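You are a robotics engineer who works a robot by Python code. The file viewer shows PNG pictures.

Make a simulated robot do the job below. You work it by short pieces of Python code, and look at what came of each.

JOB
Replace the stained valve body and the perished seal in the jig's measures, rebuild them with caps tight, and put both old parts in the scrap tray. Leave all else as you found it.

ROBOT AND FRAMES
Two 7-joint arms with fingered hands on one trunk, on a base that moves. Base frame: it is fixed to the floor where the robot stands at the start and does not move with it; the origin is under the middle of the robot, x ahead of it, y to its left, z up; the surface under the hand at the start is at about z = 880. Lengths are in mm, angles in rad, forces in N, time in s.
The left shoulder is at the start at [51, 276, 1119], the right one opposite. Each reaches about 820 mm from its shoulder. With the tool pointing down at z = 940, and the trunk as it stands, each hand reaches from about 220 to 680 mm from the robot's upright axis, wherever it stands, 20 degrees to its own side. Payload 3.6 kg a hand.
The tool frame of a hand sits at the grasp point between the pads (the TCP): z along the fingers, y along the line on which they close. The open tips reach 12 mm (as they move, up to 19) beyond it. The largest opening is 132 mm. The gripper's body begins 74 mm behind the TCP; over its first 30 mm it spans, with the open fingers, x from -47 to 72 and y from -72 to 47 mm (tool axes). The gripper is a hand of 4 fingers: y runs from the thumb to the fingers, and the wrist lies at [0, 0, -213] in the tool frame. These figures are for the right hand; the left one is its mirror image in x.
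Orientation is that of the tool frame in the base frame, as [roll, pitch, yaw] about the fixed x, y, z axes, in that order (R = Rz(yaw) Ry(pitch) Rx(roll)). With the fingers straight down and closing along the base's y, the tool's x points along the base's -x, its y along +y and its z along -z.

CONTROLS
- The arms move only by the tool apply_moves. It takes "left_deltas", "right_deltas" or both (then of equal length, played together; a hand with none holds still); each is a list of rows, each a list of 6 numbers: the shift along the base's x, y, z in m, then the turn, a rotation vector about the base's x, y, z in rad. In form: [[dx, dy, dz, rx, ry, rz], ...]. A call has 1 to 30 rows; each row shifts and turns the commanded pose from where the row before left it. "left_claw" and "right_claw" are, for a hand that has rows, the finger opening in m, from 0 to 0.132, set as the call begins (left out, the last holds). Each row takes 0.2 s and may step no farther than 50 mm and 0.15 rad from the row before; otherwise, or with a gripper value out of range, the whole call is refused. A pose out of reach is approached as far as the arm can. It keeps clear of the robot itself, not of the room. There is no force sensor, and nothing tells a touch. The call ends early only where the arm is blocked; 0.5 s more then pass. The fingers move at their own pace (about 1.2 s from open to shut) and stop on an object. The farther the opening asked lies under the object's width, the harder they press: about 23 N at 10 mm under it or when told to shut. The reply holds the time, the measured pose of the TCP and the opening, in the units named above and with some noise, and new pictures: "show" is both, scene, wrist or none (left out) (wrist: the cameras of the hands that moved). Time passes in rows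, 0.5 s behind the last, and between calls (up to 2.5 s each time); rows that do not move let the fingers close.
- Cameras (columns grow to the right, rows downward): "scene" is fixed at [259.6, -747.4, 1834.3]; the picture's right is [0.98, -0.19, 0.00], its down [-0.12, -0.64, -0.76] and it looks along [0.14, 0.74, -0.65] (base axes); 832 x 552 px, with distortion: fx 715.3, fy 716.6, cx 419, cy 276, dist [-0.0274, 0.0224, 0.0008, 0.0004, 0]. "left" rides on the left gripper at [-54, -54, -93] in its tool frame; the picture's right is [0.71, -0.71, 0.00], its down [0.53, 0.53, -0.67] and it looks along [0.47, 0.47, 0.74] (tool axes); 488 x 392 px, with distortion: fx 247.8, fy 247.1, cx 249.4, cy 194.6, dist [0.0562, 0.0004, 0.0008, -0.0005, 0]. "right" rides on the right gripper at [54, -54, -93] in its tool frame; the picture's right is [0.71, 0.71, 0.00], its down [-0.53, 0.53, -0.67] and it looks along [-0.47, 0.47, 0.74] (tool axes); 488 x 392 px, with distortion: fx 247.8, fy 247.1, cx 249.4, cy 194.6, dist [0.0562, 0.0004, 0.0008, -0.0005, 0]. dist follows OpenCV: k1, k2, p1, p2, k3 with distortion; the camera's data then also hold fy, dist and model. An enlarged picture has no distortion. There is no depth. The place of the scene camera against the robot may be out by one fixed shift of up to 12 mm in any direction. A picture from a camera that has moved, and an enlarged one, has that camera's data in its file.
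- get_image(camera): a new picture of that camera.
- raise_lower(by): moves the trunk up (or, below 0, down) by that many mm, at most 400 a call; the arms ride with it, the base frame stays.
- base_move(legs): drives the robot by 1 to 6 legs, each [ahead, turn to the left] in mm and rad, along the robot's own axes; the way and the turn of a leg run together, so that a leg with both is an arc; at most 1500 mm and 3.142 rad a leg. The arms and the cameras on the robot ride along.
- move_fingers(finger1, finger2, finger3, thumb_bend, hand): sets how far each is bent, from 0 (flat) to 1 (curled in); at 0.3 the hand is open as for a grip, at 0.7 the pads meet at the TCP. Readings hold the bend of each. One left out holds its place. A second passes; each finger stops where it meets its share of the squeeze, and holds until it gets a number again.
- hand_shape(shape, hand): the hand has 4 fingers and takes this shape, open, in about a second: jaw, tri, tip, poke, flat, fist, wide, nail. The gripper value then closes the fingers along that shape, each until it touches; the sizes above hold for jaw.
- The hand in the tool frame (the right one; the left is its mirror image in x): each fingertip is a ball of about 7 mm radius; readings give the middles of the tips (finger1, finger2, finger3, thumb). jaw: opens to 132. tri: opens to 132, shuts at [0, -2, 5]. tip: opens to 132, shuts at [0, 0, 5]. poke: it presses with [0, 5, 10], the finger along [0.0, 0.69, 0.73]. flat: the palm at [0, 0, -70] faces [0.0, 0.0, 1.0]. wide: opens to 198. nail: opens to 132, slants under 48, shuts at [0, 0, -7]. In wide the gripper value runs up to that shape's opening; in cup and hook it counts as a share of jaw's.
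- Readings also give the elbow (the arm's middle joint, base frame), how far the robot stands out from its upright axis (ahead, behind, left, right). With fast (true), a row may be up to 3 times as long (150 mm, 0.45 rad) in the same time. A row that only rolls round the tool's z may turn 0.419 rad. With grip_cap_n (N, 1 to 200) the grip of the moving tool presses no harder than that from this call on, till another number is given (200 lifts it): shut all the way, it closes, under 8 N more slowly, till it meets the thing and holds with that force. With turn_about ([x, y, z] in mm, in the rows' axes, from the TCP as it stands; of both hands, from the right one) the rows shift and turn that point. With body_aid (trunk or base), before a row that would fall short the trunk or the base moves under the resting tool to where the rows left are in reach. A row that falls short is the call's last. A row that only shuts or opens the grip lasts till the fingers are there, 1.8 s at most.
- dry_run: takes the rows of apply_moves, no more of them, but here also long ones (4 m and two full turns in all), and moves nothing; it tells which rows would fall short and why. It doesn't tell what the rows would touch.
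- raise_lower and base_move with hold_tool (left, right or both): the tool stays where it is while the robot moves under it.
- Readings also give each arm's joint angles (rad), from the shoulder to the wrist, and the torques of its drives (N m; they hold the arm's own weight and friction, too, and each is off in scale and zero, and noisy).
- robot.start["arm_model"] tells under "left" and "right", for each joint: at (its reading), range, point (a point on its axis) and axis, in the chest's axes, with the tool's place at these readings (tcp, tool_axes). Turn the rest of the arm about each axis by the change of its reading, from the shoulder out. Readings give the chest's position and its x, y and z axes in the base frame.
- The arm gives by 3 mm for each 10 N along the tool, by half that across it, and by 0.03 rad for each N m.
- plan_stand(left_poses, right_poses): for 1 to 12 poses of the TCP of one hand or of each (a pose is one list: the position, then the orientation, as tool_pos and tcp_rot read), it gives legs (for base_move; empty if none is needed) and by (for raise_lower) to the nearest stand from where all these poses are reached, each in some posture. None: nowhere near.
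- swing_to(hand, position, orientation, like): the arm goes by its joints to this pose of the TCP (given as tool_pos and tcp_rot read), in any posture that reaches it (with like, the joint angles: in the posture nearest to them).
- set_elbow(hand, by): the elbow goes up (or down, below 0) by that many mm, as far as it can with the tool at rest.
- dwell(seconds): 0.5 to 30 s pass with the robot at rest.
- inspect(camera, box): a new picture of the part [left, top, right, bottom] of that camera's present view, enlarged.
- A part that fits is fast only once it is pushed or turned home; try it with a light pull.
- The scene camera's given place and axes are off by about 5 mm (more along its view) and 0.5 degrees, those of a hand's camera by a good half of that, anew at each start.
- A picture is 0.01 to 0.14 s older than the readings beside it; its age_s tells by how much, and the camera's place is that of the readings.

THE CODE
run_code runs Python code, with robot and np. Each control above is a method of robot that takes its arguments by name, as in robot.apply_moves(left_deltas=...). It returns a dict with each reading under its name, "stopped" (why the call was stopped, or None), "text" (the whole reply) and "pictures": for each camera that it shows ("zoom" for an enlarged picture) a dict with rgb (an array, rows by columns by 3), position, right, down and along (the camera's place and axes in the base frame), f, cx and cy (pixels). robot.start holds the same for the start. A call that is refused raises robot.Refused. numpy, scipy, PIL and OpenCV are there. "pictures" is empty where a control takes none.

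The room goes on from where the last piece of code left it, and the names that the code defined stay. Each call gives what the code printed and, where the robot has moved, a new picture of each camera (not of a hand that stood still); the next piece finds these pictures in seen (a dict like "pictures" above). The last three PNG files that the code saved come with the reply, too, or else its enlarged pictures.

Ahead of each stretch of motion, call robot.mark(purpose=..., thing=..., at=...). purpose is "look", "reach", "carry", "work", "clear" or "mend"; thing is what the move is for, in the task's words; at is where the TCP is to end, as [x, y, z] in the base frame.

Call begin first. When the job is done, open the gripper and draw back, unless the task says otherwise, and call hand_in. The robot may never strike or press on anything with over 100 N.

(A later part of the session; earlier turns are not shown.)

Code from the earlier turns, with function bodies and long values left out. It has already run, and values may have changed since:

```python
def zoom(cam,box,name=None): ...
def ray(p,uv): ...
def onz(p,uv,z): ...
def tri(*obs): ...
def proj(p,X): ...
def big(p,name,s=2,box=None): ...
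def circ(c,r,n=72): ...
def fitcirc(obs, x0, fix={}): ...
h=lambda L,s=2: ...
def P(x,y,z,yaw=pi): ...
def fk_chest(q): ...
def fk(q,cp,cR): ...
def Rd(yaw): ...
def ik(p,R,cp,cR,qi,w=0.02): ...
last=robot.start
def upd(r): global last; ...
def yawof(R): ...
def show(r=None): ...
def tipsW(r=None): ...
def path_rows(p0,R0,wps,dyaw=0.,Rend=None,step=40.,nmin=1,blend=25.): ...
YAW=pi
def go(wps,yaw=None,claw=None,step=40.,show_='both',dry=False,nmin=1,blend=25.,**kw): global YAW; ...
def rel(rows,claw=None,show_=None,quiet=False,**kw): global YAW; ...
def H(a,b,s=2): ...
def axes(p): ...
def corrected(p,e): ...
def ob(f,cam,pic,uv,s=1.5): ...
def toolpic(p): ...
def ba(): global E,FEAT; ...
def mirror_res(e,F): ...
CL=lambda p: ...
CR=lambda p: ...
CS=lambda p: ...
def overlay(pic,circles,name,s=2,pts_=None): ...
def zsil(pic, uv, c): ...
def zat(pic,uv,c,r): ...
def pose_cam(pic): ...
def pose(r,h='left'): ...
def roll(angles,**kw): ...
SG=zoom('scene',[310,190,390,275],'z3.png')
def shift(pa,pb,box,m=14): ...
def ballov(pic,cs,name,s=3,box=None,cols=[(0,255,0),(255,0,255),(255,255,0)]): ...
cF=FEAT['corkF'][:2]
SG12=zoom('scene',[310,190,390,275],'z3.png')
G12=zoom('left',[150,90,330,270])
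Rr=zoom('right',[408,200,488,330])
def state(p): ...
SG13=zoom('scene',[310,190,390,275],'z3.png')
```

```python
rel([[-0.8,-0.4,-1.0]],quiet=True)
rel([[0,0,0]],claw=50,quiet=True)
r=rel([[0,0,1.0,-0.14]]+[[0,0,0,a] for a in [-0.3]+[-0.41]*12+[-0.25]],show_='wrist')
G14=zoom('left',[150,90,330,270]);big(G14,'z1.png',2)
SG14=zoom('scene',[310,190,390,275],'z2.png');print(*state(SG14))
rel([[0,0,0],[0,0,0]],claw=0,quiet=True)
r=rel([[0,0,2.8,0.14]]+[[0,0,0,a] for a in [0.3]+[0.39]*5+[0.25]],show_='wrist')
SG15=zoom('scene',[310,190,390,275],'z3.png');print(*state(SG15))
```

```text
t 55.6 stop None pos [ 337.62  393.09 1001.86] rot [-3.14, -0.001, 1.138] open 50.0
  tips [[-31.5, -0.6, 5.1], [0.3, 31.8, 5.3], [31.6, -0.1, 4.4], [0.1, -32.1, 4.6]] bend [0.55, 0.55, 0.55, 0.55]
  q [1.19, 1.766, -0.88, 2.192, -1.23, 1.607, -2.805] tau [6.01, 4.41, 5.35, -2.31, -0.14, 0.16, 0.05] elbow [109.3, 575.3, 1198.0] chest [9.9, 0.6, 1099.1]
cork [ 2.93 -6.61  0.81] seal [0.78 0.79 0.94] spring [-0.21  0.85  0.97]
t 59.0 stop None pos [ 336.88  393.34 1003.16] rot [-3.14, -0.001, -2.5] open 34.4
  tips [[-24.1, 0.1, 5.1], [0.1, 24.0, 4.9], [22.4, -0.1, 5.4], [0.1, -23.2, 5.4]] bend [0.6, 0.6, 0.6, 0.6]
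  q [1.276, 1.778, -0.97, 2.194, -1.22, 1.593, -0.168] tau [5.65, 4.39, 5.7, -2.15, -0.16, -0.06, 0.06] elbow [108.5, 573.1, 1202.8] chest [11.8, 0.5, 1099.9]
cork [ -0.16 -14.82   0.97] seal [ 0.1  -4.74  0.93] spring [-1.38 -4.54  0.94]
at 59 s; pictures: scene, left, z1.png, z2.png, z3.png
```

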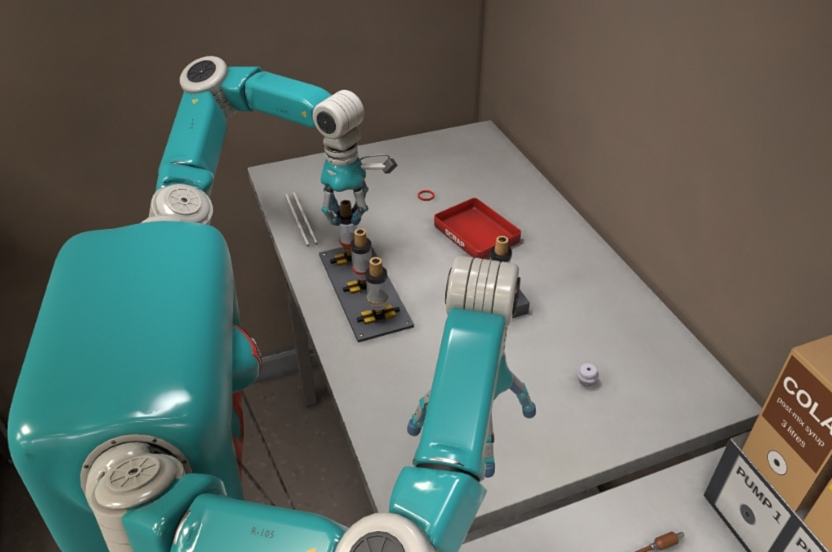

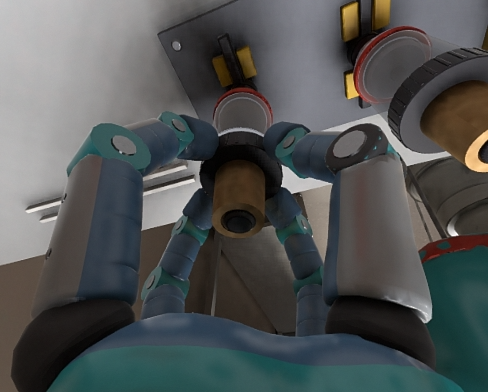

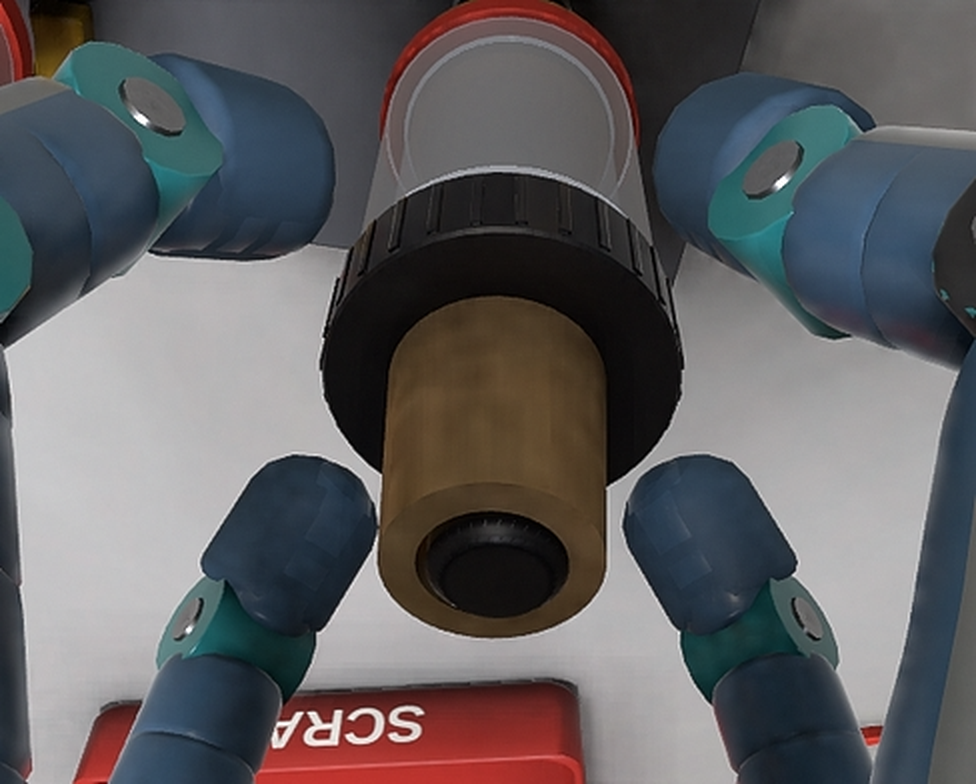

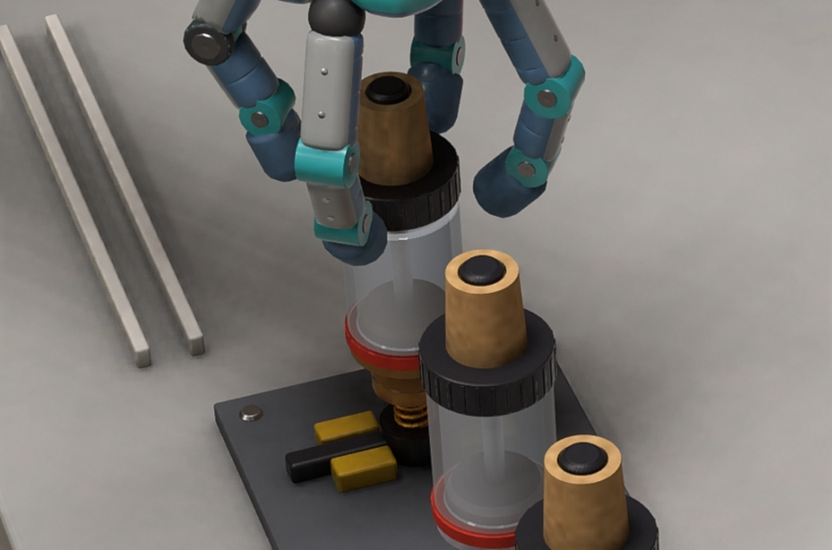

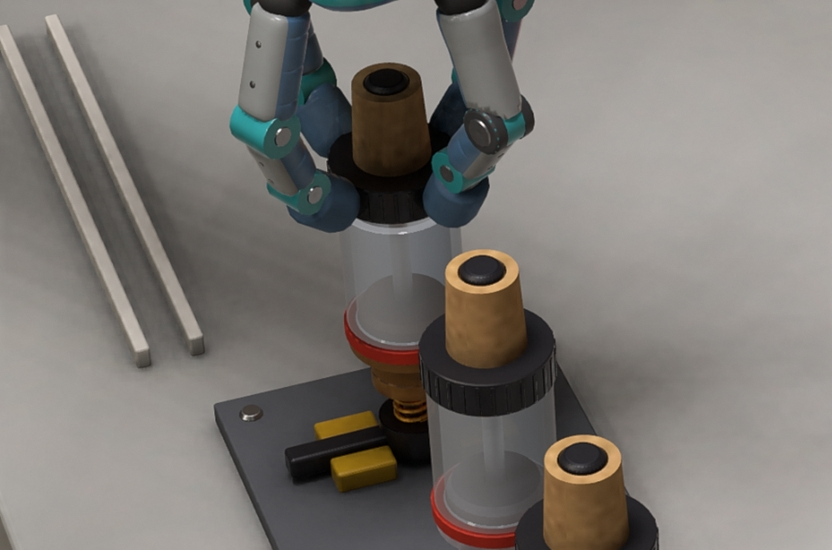

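```python
r=roll([0.2]+[0.39]*6+[0.28,0.15],show_='wrist')
SG16=zoom('scene',[310,190,390,275],'z3.png');print(*state(SG16))
```

```text
t 61.2 stop None pos [ 335.82  392.61 1004.21] rot [3.141, -0.004, 0.47] open 34.0
  tips [[-22.4, 0.6, 3.8], [-0.2, 23.1, 4.2], [21.8, -0.6, 4.0], [-0.5, -22.4, 5.1]] bend [0.61, 0.61, 0.61, 0.6]
  q [1.337, 1.787, -1.04, 2.203, -1.223, 1.581, 2.805] tau [6.55, 3.2, 5.36, -1.69, -0.03, 0.21, 0.07] elbow [108.1, 571.3, 1207.9] chest [11.0, -0.9, 1099.9]
cork [ -1.18 -12.88   0.81] seal [-0.36  1.34  0.96] spring [-0.78  0.78  0.97]
at 61 s; pictures: scene, left, z3.png
```

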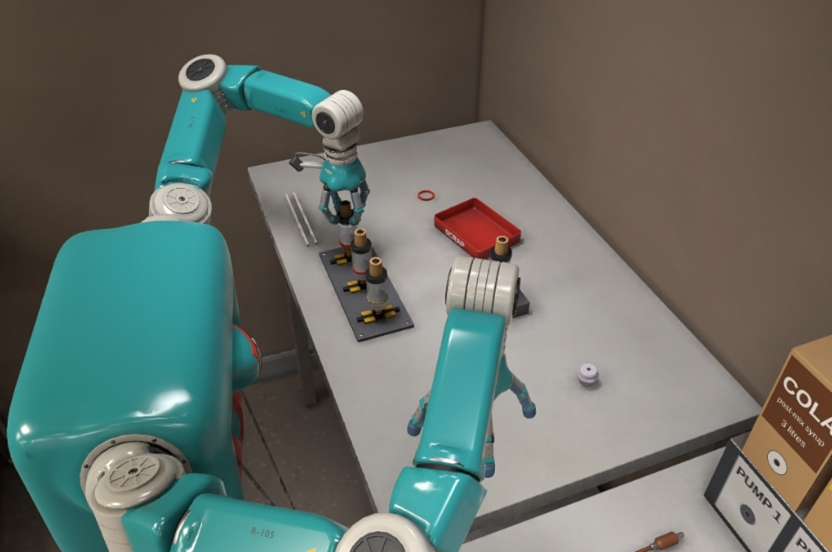

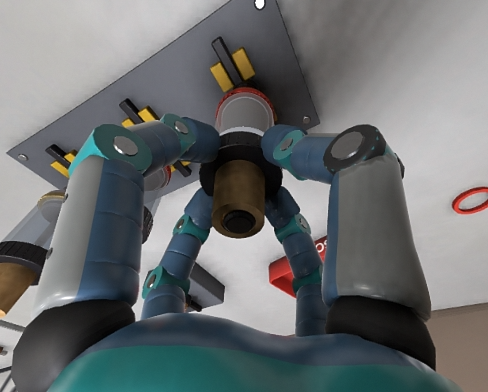

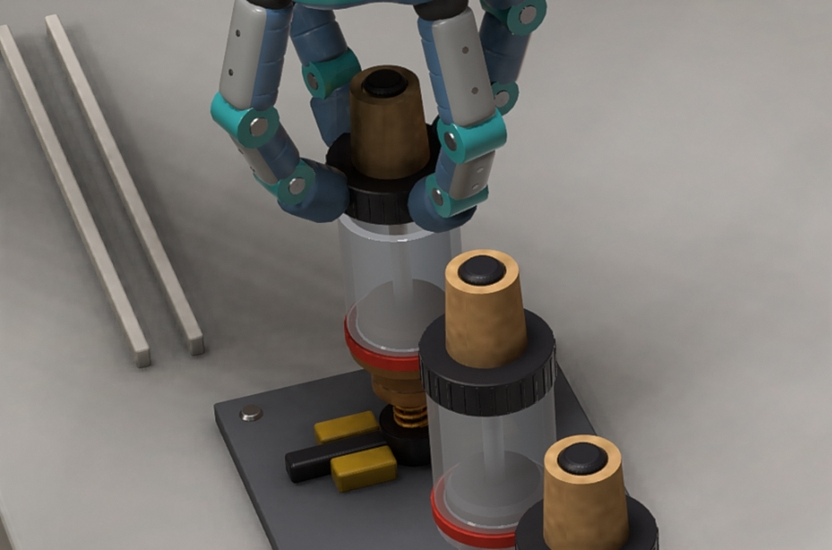

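```python
robot.mark(purpose='carry',thing='cap of the measure with the stained valve body',at=[337,394,1030])
r=rel([[0.6,0.8,2],[0.6,0.6,3]],show_='wrist')
SG17=zoom('scene',[310,190,390,275],'z2.png');s_=state(SG17);print(*s_)
if s_[5][1]>-2:
    r=rel([[0,0,6],[0,0,10],[0,0,8]],show_='wrist')
    SG18=zoom('scene',[310,190,390,275],'z3.png');print(*state(SG18))
    G18=zoom('left',[165,30,325,240]);big(G18,'z1.png',2)
```

```text
t 61.9 stop None pos [ 338.5   395.31 1008.61] rot [3.141, -0.003, 0.466] open 34.0
  tips [[-22.4, 0.6, 3.8], [-0.2, 23.1, 4.2], [21.8, -0.6, 4.0], [-0.5, -22.4, 5.1]] bend [0.61, 0.61, 0.61, 0.6]
  q [1.342, 1.785, -1.035, 2.187, -1.216, 1.593, 2.791] tau [6.3, 3.36, 5.23, -2.06, -0.15, 0.1, -0.01] elbow [109.0, 572.1, 1201.8] chest [11.0, -0.9, 1099.9]
cork [  6.   -25.     0.56] seal [1.07 0.25 0.97] spring [0.83 0.6  0.95]
t 62.9 stop None pos [ 338.61  395.26 1032.55] rot [3.141, -0.003, 0.466] open 34.0
  tips [[-22.4, 0.6, 3.8], [-0.2, 23.1, 4.2], [21.8, -0.6, 4.0], [-0.5, -22.4, 5.1]] bend [0.61, 0.61, 0.61, 0.6]
  q [1.386, 1.78, -0.998, 2.155, -1.171, 1.663, 2.791] tau [6.4, 2.41, 5.07, -2.48, -0.19, 0.16, 0.07] elbow [110.7, 571.0, 1210.7] chest [10.9, -0.9, 1099.9]
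cork [-25.     6.     0.35] seal [1.06 0.28 0.96] spring [0.8  0.6  0.95]
at 63 s; pictures: scene, left, z2.png, z3.png, z1.png
```

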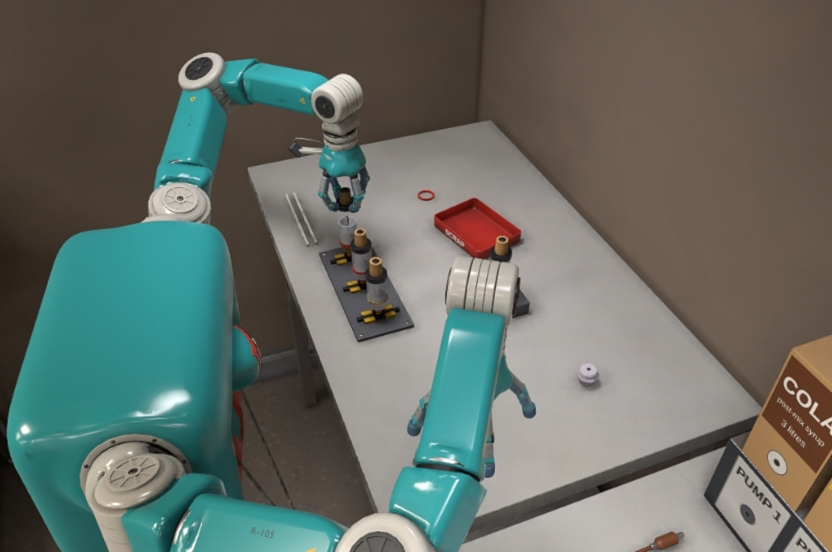

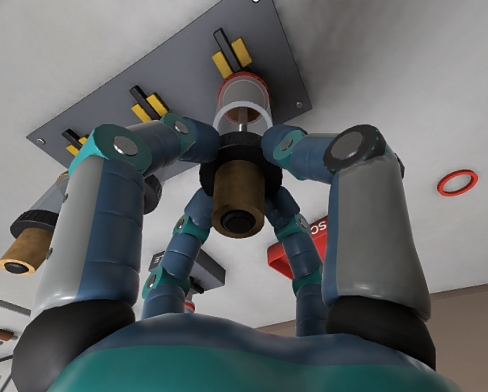

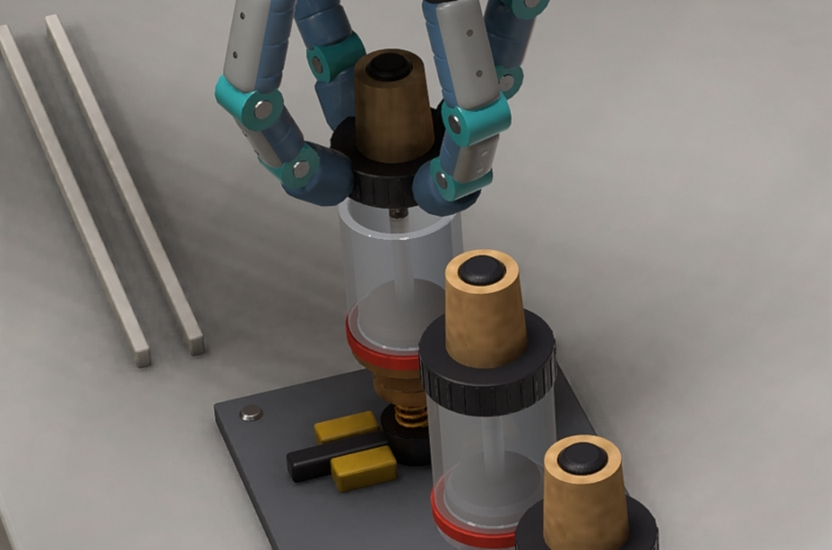

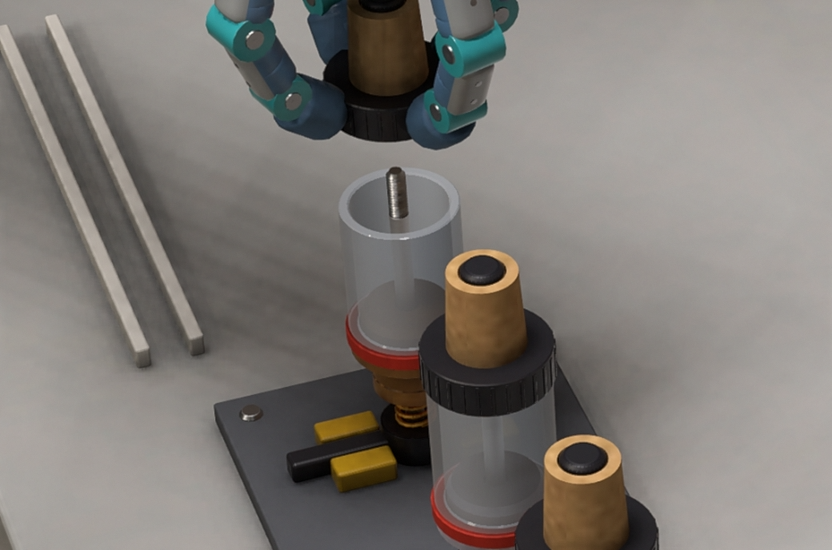

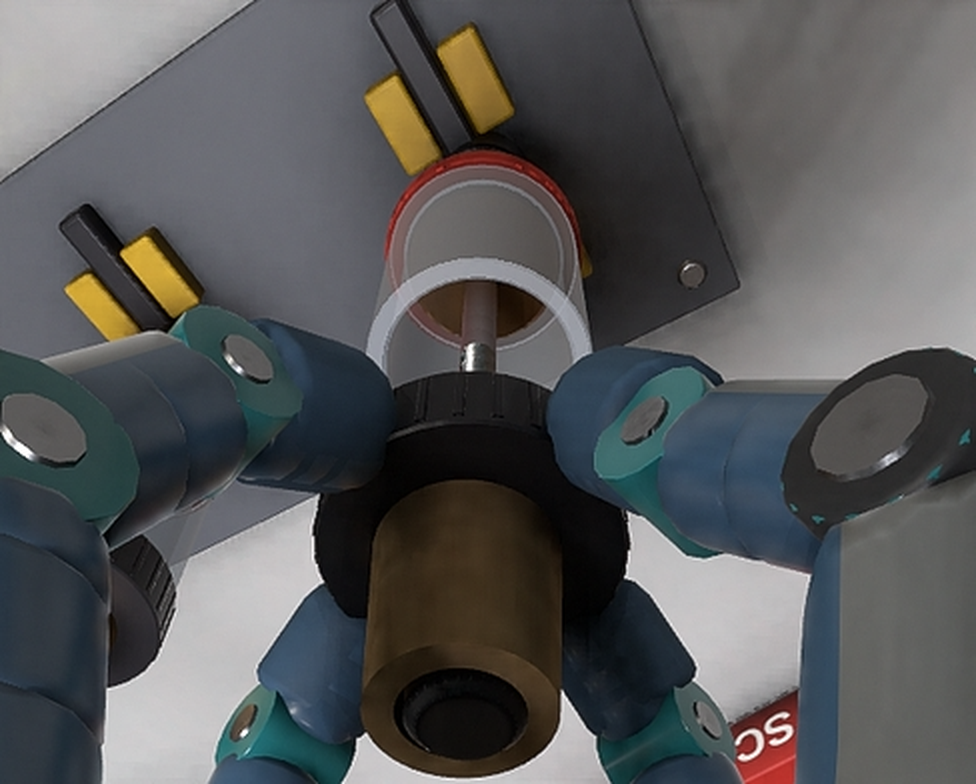

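```python
print('stem top',zsil(CS(SG18),(396,169),cF),'chamber top',fitcirc([(CS(SG18),[(339,203),(461,204),(400,239),(365,175),(435,176)]),(CL(G18),h([(478,257),(410,279),(372,335),(550,283),(590,350)]))],[*cF,987,19]))
corkH=h([(462,644),(360,716),(460,778),(562,716),(385,672),(540,674),(385,756),(537,757)])
def intool(pic): return corrected(toolpic(pic),E['L'])
def fit_tool(pic,uvs,r):
    # circle of known radius, level in the tool frame
    q=intool(pic); return fitcirc([(q,uvs)],[0,0,-15,r],{3:r})
print('cork in tool',fit_tool(G18,corkH,10.25))
YF=5.678
robot.mark(purpose='carry',thing='cap of the measure with the stained valve body',at=[455,470,892])
r=go([(400,435,1034),(455,470,985),(455,470,899)],yaw=YF,step=30)
K1=zoom('left',[150,90,330,270]);big(K1,'z1.png',2)
SK1=zoom('scene',[350,180,450,260],'z2.png')
```

```text
stem top (np.float64(996.8116143489485), np.float64(0.021037366526084404)) chamber top (array([337.74, 395.6 , 982.91,  18.06]), 0.42)
cork in tool (array([ -0.1 ,   1.3 , -24.66,  10.25]), 0.22)
t 65.4 stop None pos [456.5  470.16 899.37] rot [3.141, -0.001, -0.602] open 34.0
  tips [[-22.4, 0.6, 3.8], [-0.2, 23.1, 4.2], [21.8, -0.6, 4.0], [-0.5, -22.4, 5.1]] bend [0.61, 0.61, 0.61, 0.6]
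  q [1.145, 1.499, -1.129, 1.66, -1.464, 1.456, 1.393] tau [8.87, 6.87, 5.93, -0.86, -0.2, -0.1, 0.01] elbow [181.7, 562.2, 1143.8] chest [11.1, -0.8, 1099.8]
at 65 s; pictures: scene, left, z1.png, z2.png
```

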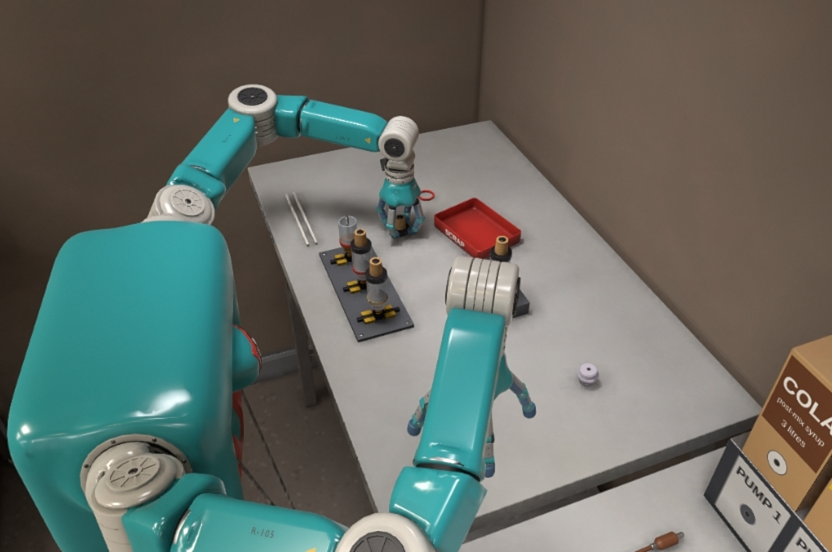

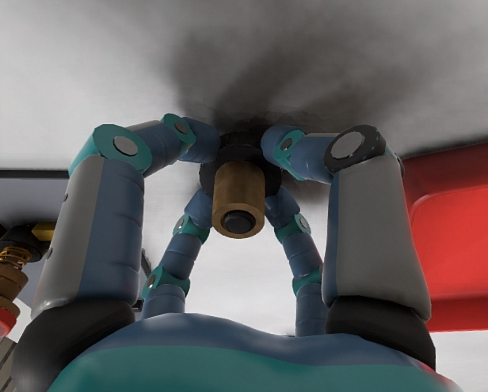

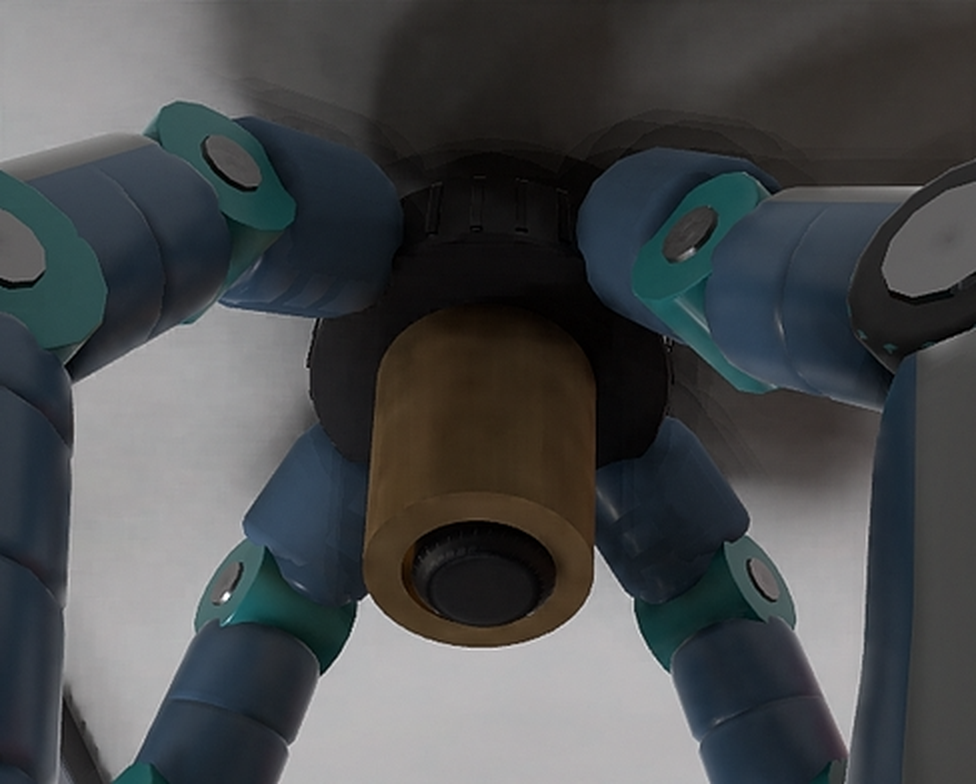

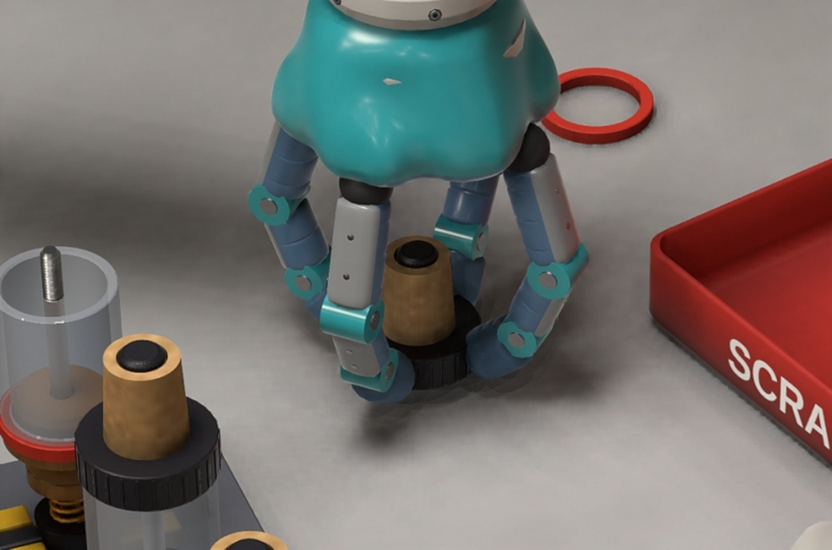

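```python
r=rel([[0,0,-4],[0,0,-2.5],[0,0,-1.8]],show_='wrist')
K2=zoom('left',[150,90,330,270]);big(K2,'z1.png',2)
print(shift(K1,K2,(180,240,300,325)), pose_cam(K1)[0],pose_cam(K2)[0])
```

```text
t 66.2 stop None pos [455.82 470.12 891.97] rot [-3.14, -0.003, -0.597] open 34.0
  tips [[-22.4, 0.6, 3.8], [-0.2, 23.1, 4.2], [21.8, -0.6, 4.0], [-0.5, -22.4, 5.1]] bend [0.61, 0.61, 0.61, 0.6]
  q [1.133, 1.496, -1.133, 1.662, -1.473, 1.44, 1.398] tau [8.68, 5.41, 5.08, -0.12, 0.02, 0.01, -0.01] elbow [181.9, 561.8, 1142.7] chest [10.9, -1.0, 1099.8]
[-0.12  1.4   0.98] [456.1  470.22 900.04] [456.34 470.73 891.74]
at 66 s; pictures: scene, left, z1.png
```

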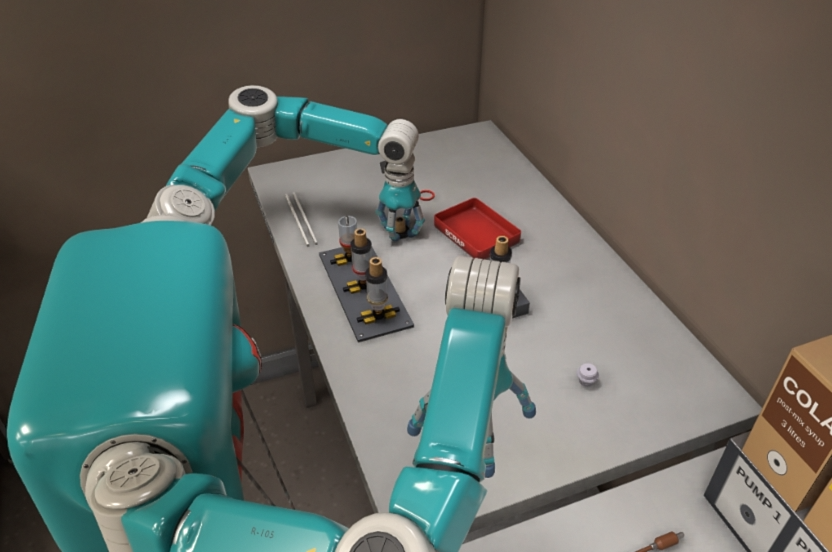

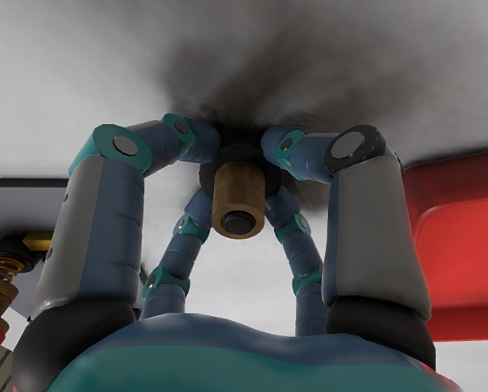

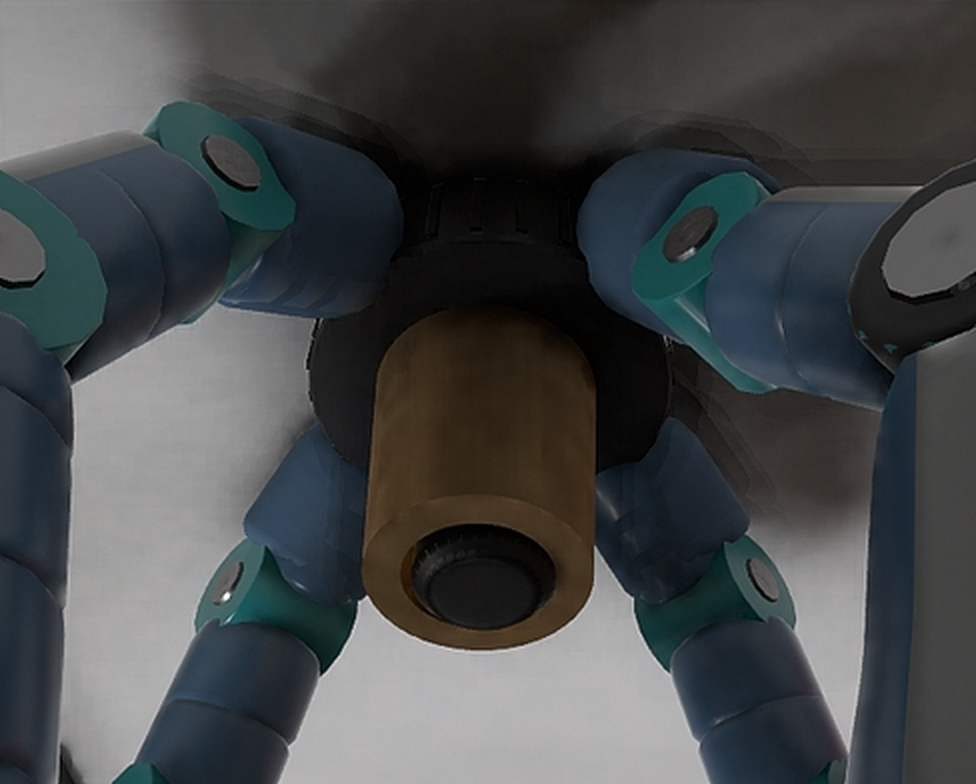

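```python
CAPF=dict(p=pose(last)[0].copy(),yaw=YAW)
robot.mark(purpose='clear',thing='cap of the stained measure',at=[456,470,940])
rel([[0,0,0.5]],claw=56,quiet=True)
robot.mark(purpose='reach',thing='chamber of the stained measure',at=[337.6,394.6,973])
r=go([(456,470,965),(410,441,1030),(337.6,394.8,1030),(337.6,394.8,973)],step=32)
K3=zoom('left',[150,90,330,300]);big(K3,'z1.png',2)
SK3=zoom('scene',[320,185,430,275],'z2.png')
```

```text
t 70.3 stop None pos [335.97 394.56 971.77] rot [3.14, 0.001, -0.614] open 56.3
  tips [[-34.5, 0.0, 5.5], [-0.8, 34.9, 4.8], [35.5, -0.5, 5.6], [-0.4, -35.3, 5.2]] bend [0.53, 0.53, 0.53, 0.53]
  q [1.199, 1.777, -0.998, 2.229, -1.288, 1.51, 1.728] tau [6.06, 3.99, 4.98, -1.81, -0.25, 0.02, 0.02] elbow [107.2, 576.2, 1194.2] chest [10.9, -0.8, 1099.7]
at 70 s; pictures: scene, left, z1.png, z2.png
```

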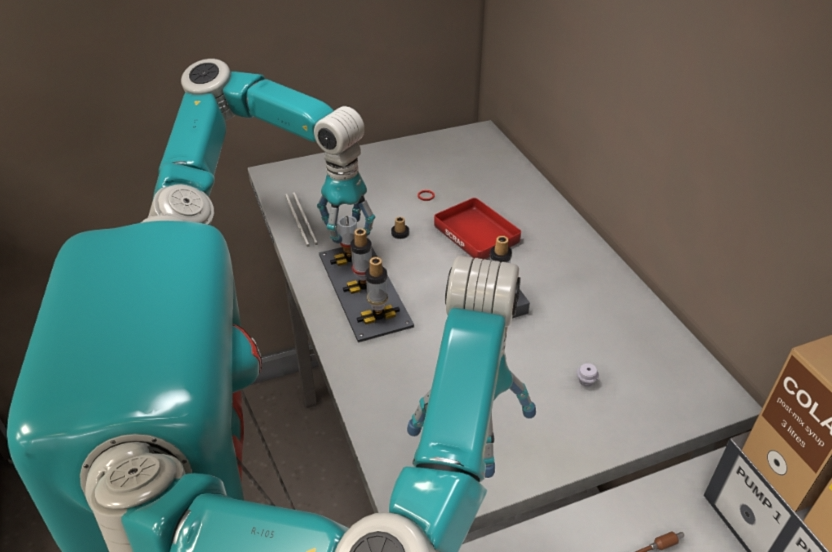

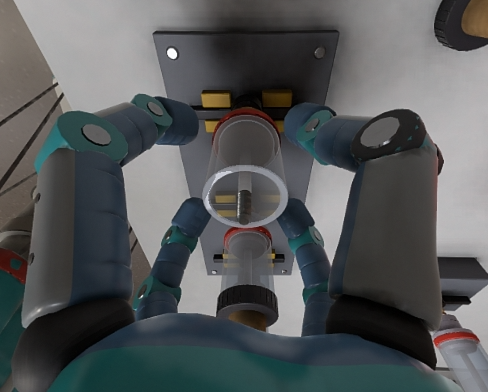

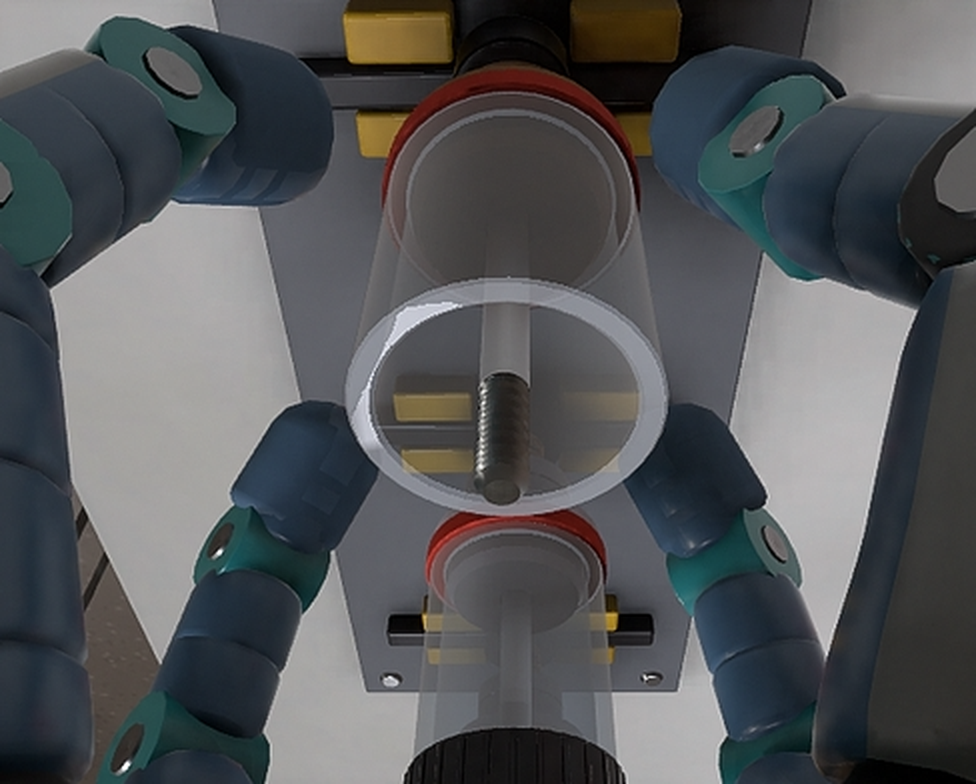

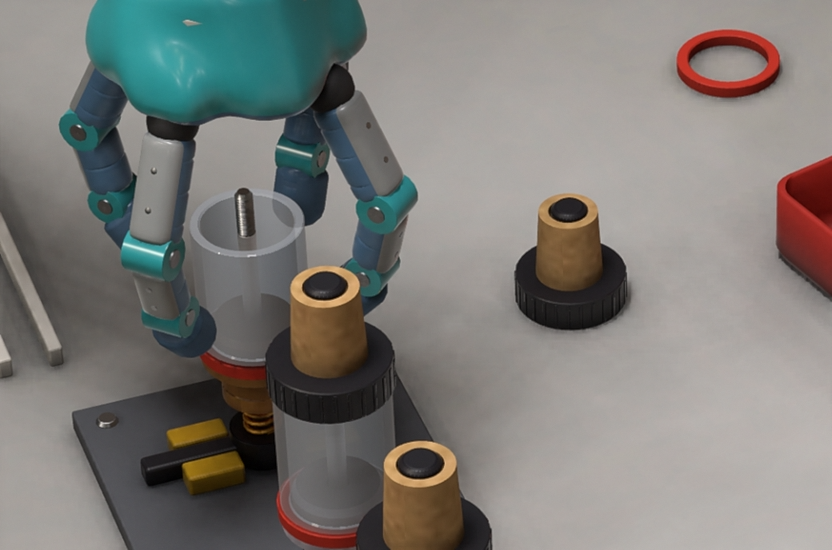

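```python
chT=h([(506,277),(345,395),(506,515),(668,400),(392,312),(620,315),(392,480),(620,484)])
chI=h([(506,302),(371,400),(506,496),(638,402)])
a=fitcirc([(CL(K3),chT),(CS(SK3),[(190,222),(305,224),(248,257),(215,195),(282,197)])],[*cF,984,18.3]);print('chamber top',a)
print('inner',fitcirc([(CL(K3),chI)],a[0],{2:a[0][2]}))
print('stem top',tri((CL(K3),H(503,490)),(CS(SK3),(244,190))), zsil(CL(K3),H(503,490),cF))
print('stem dia',np.linalg.norm(onz(CL(K3),H(477,420),986)-onz(CL(K3),H(530,420),986)))
print('seal top',zat(CL(K3),H(512,85),cF,19.2),'bottom',zat(CL(K3),H(512,69),cF,19.2))
p,R=pose(last);print(p)
robot.mark(purpose='carry',thing='chamber of the stained measure',at=[365,545,915])
rel([[337.6-p[0],394.6-p[1],0],[0,0,0],[0,0,0]],claw=0,grip_cap_n=6,show_='wrist')
print(tipsW().mean(0))
K4=zoom('left',[150,90,330,300]);big(K4,'z1.png',2)
```

```text
chamber top (array([337.23, 394.18, 983.88,  18.42]), 0.35)
inner (array([336.81, 394.53, 983.88,  15.15]), 0.12)
stem top (array([337.22, 394.59, 996.65]), [0.4, 0.4]) (np.float64(996.288491183351), np.float64(0.7214086339115976))
stem dia 5.996864117302267
seal top 938.7663969088961 bottom 933.3338083189979
[335.97 394.56 971.77]
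t 71.3 stop None pos [338.35 394.75 972.1 ] rot [3.14, 0.001, -0.614] open 34.5
  tips [[-24.0, -0.3, 4.5], [0.7, 24.1, 5.6], [23.3, -0.6, 6.1], [-0.6, -23.8, 4.9]] bend [0.59, 0.59, 0.59, 0.59]
  q [1.201, 1.773, -0.998, 2.22, -1.29, 1.513, 1.724] tau [6.69, 4.81, 5.23, -1.54, -0.18, 0.06, -0.04] elbow [110.6, 573.5, 1194.1] chest [11.0, -0.9, 1099.8]
[338.31 394.94 966.82]
at 71 s; pictures: scene, left, z1.png
```

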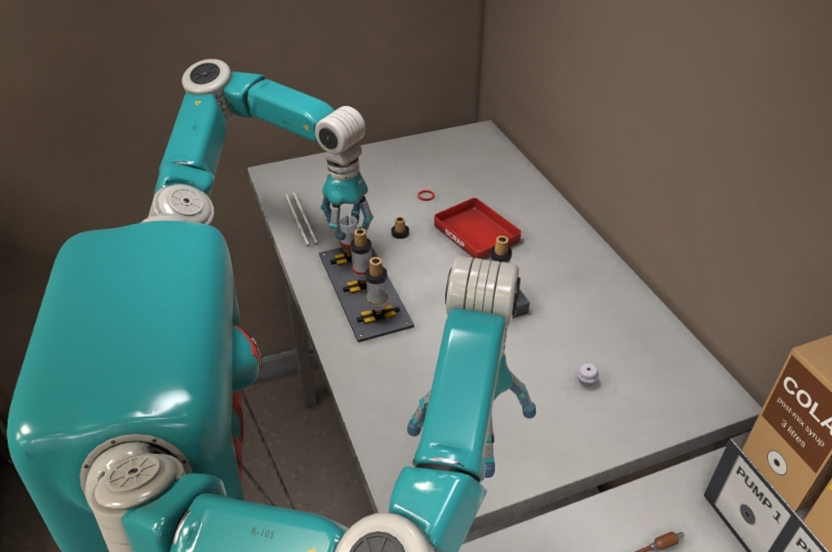

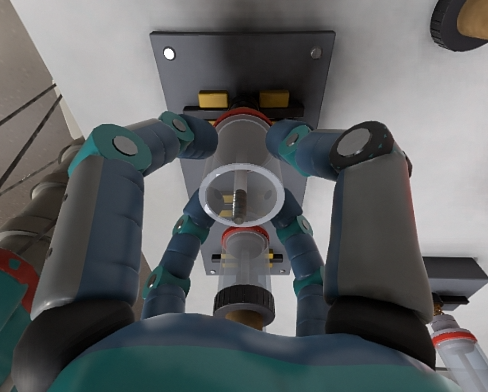

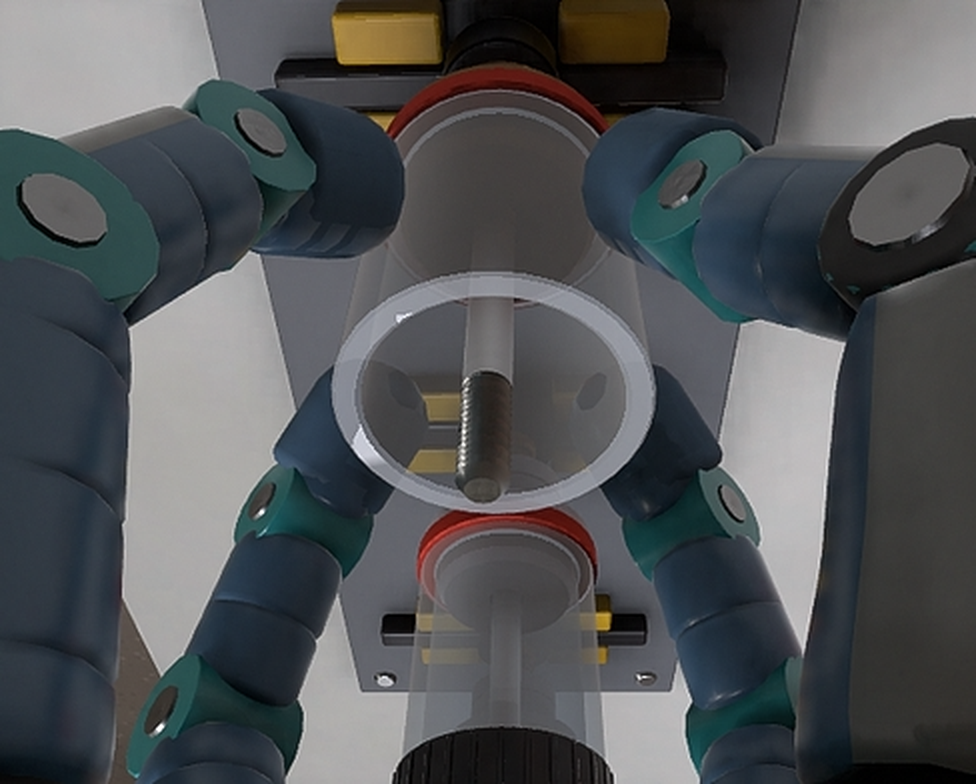

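```python
CHZ=pose(last)[0][2]
r=rel([[-0.6,-0.2,3],[0,0,6],[0,0,9]],show_='wrist')
K5=zoom('left',[150,90,330,300]);big(K5,'z1.png',2)
SK5=zoom('scene',[310,190,390,275],'z2.png');print(*state(SK5))
```

```text
t 72.3 stop None pos [337.6  395.16 990.06] rot [3.141, 0.001, -0.614] open 34.9
  tips [[-23.4, -0.1, 4.9], [0.1, 22.0, 5.0], [22.9, -0.3, 5.0], [0.3, -23.8, 4.2]] bend [0.6, 0.61, 0.6, 0.59]
  q [1.232, 1.778, -0.97, 2.206, -1.25, 1.56, 1.721] tau [6.31, 4.72, 5.2, -2.38, -0.18, 0.1, -0.02] elbow [107.2, 571.4, 1199.7] chest [11.0, -0.9, 1099.7]
cork [25.  12.   0.2] seal [ 13.46 -12.1    0.4 ] spring [0.29 0.31 0.95]
at 72 s; pictures: scene, left, z1.png, z2.png
```

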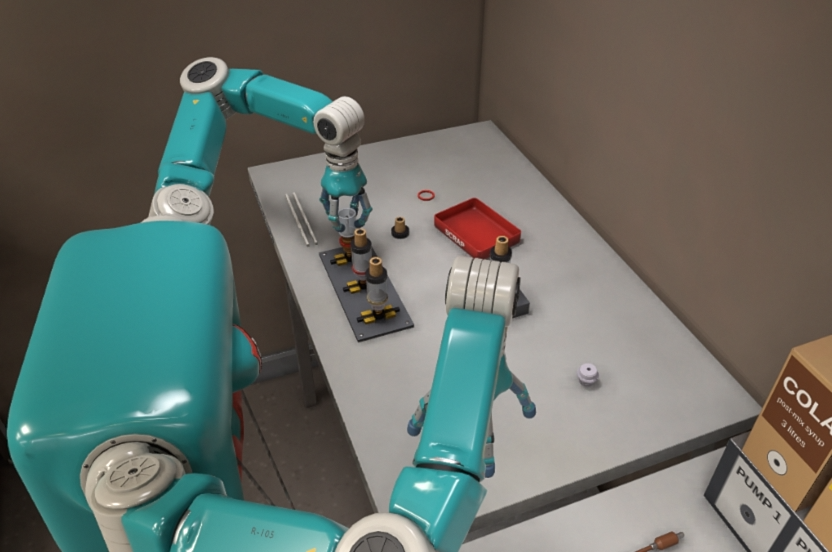

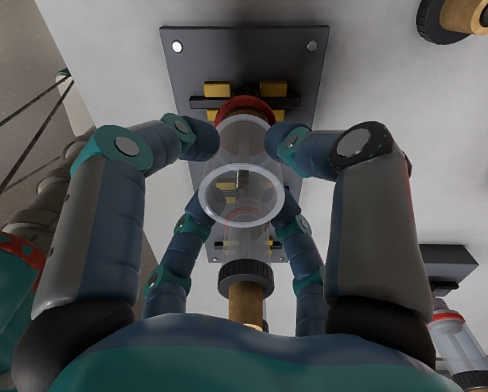

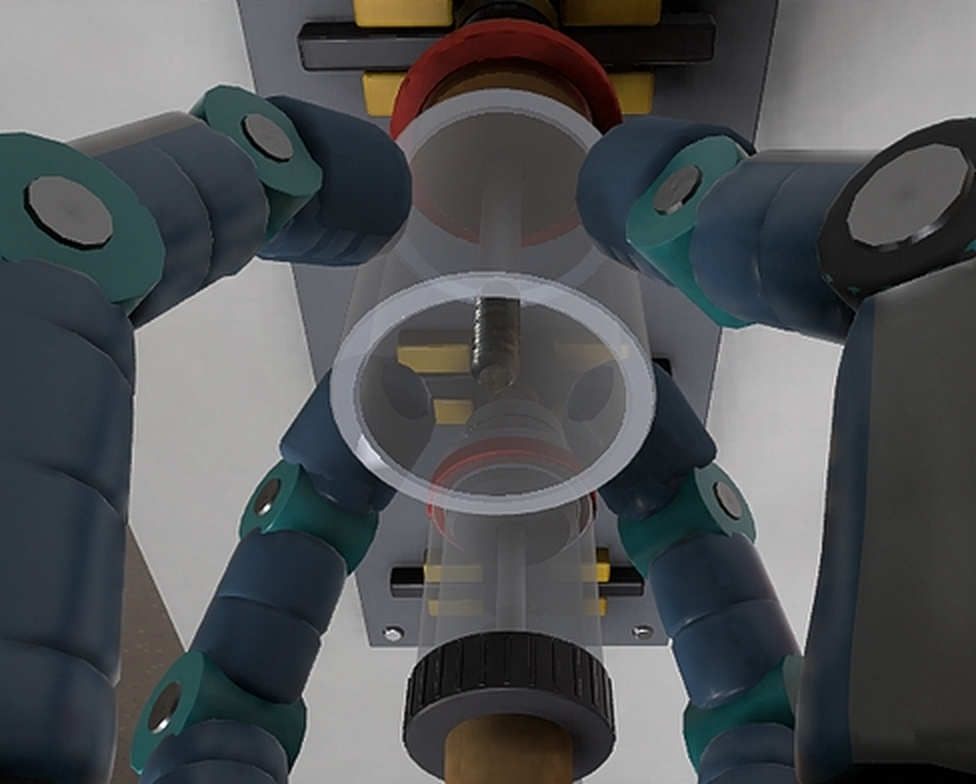

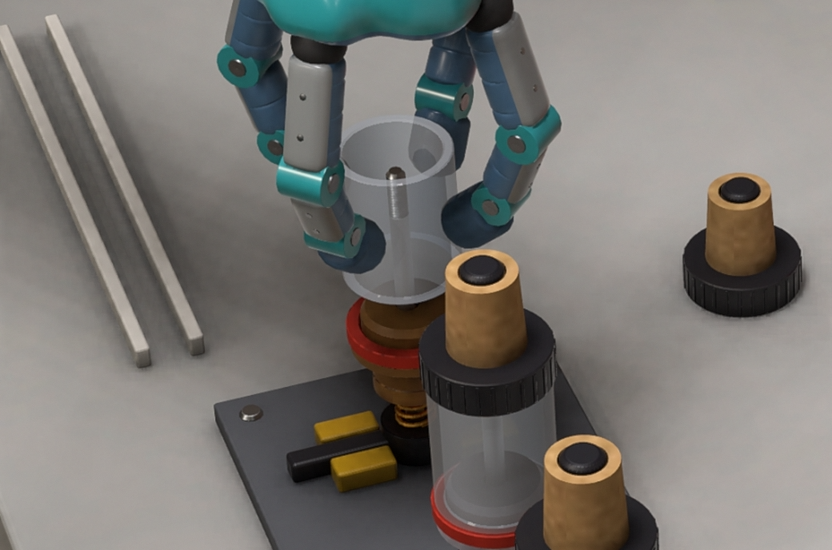

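```python
r=go([(337.5,394.8,1052),(350,470,1045),(365,545,990),(365,545,920)],step=32,blend=18)
K6=zoom('left',[150,90,330,300])
p,R=pose(last)
r=rel([[0,0,(914.3-p[2])*0.65],[0,0,(914.3-p[2])*0.35]],show_='wrist')
K7=zoom('left',[150,90,330,300]);big(K7,'z1.png',2)
print(shift(K6,K7,(170,130,330,260)),shift(K5,K6,(170,130,330,260)))
SK7=zoom('scene',[310,165,420,275],'z2.png')
```

```text
t 75.0 stop None pos [366.58 544.17 919.98] rot [3.141, 0.007, -0.603] open 34.9
  tips [[-23.4, -0.1, 4.9], [0.1, 22.0, 5.0], [22.9, -0.3, 5.0], [0.3, -23.8, 4.2]] bend [0.61, 0.61, 0.6, 0.59]
  q [0.979, 1.854, -1.093, 1.82, -1.326, 1.346, 1.194] tau [5.75, 8.61, 5.24, -1.14, -0.23, -0.06, 0.0] elbow [85.6, 579.3, 1190.7] chest [11.1, -0.9, 1099.8]
t 75.9 stop None pos [365.88 543.9  912.66] rot [3.141, 0.007, -0.603] open 35.0
  tips [[-23.4, -0.1, 4.9], [0.1, 22.0, 5.0], [22.9, -0.3, 5.0], [0.3, -23.8, 4.2]] bend [0.6, 0.61, 0.6, 0.59]
  q [0.97, 1.848, -1.098, 1.822, -1.333, 1.332, 1.197] tau [6.23, 8.05, 5.41, -1.62, -0.15, 0.04, -0.08] elbow [84.3, 581.0, 1192.7] chest [11.0, -0.8, 1099.7]
[-0.1  -0.02  0.97] [1.12 0.81 0.63]
at 76 s; pictures: scene, left, z1.png, z2.png
```

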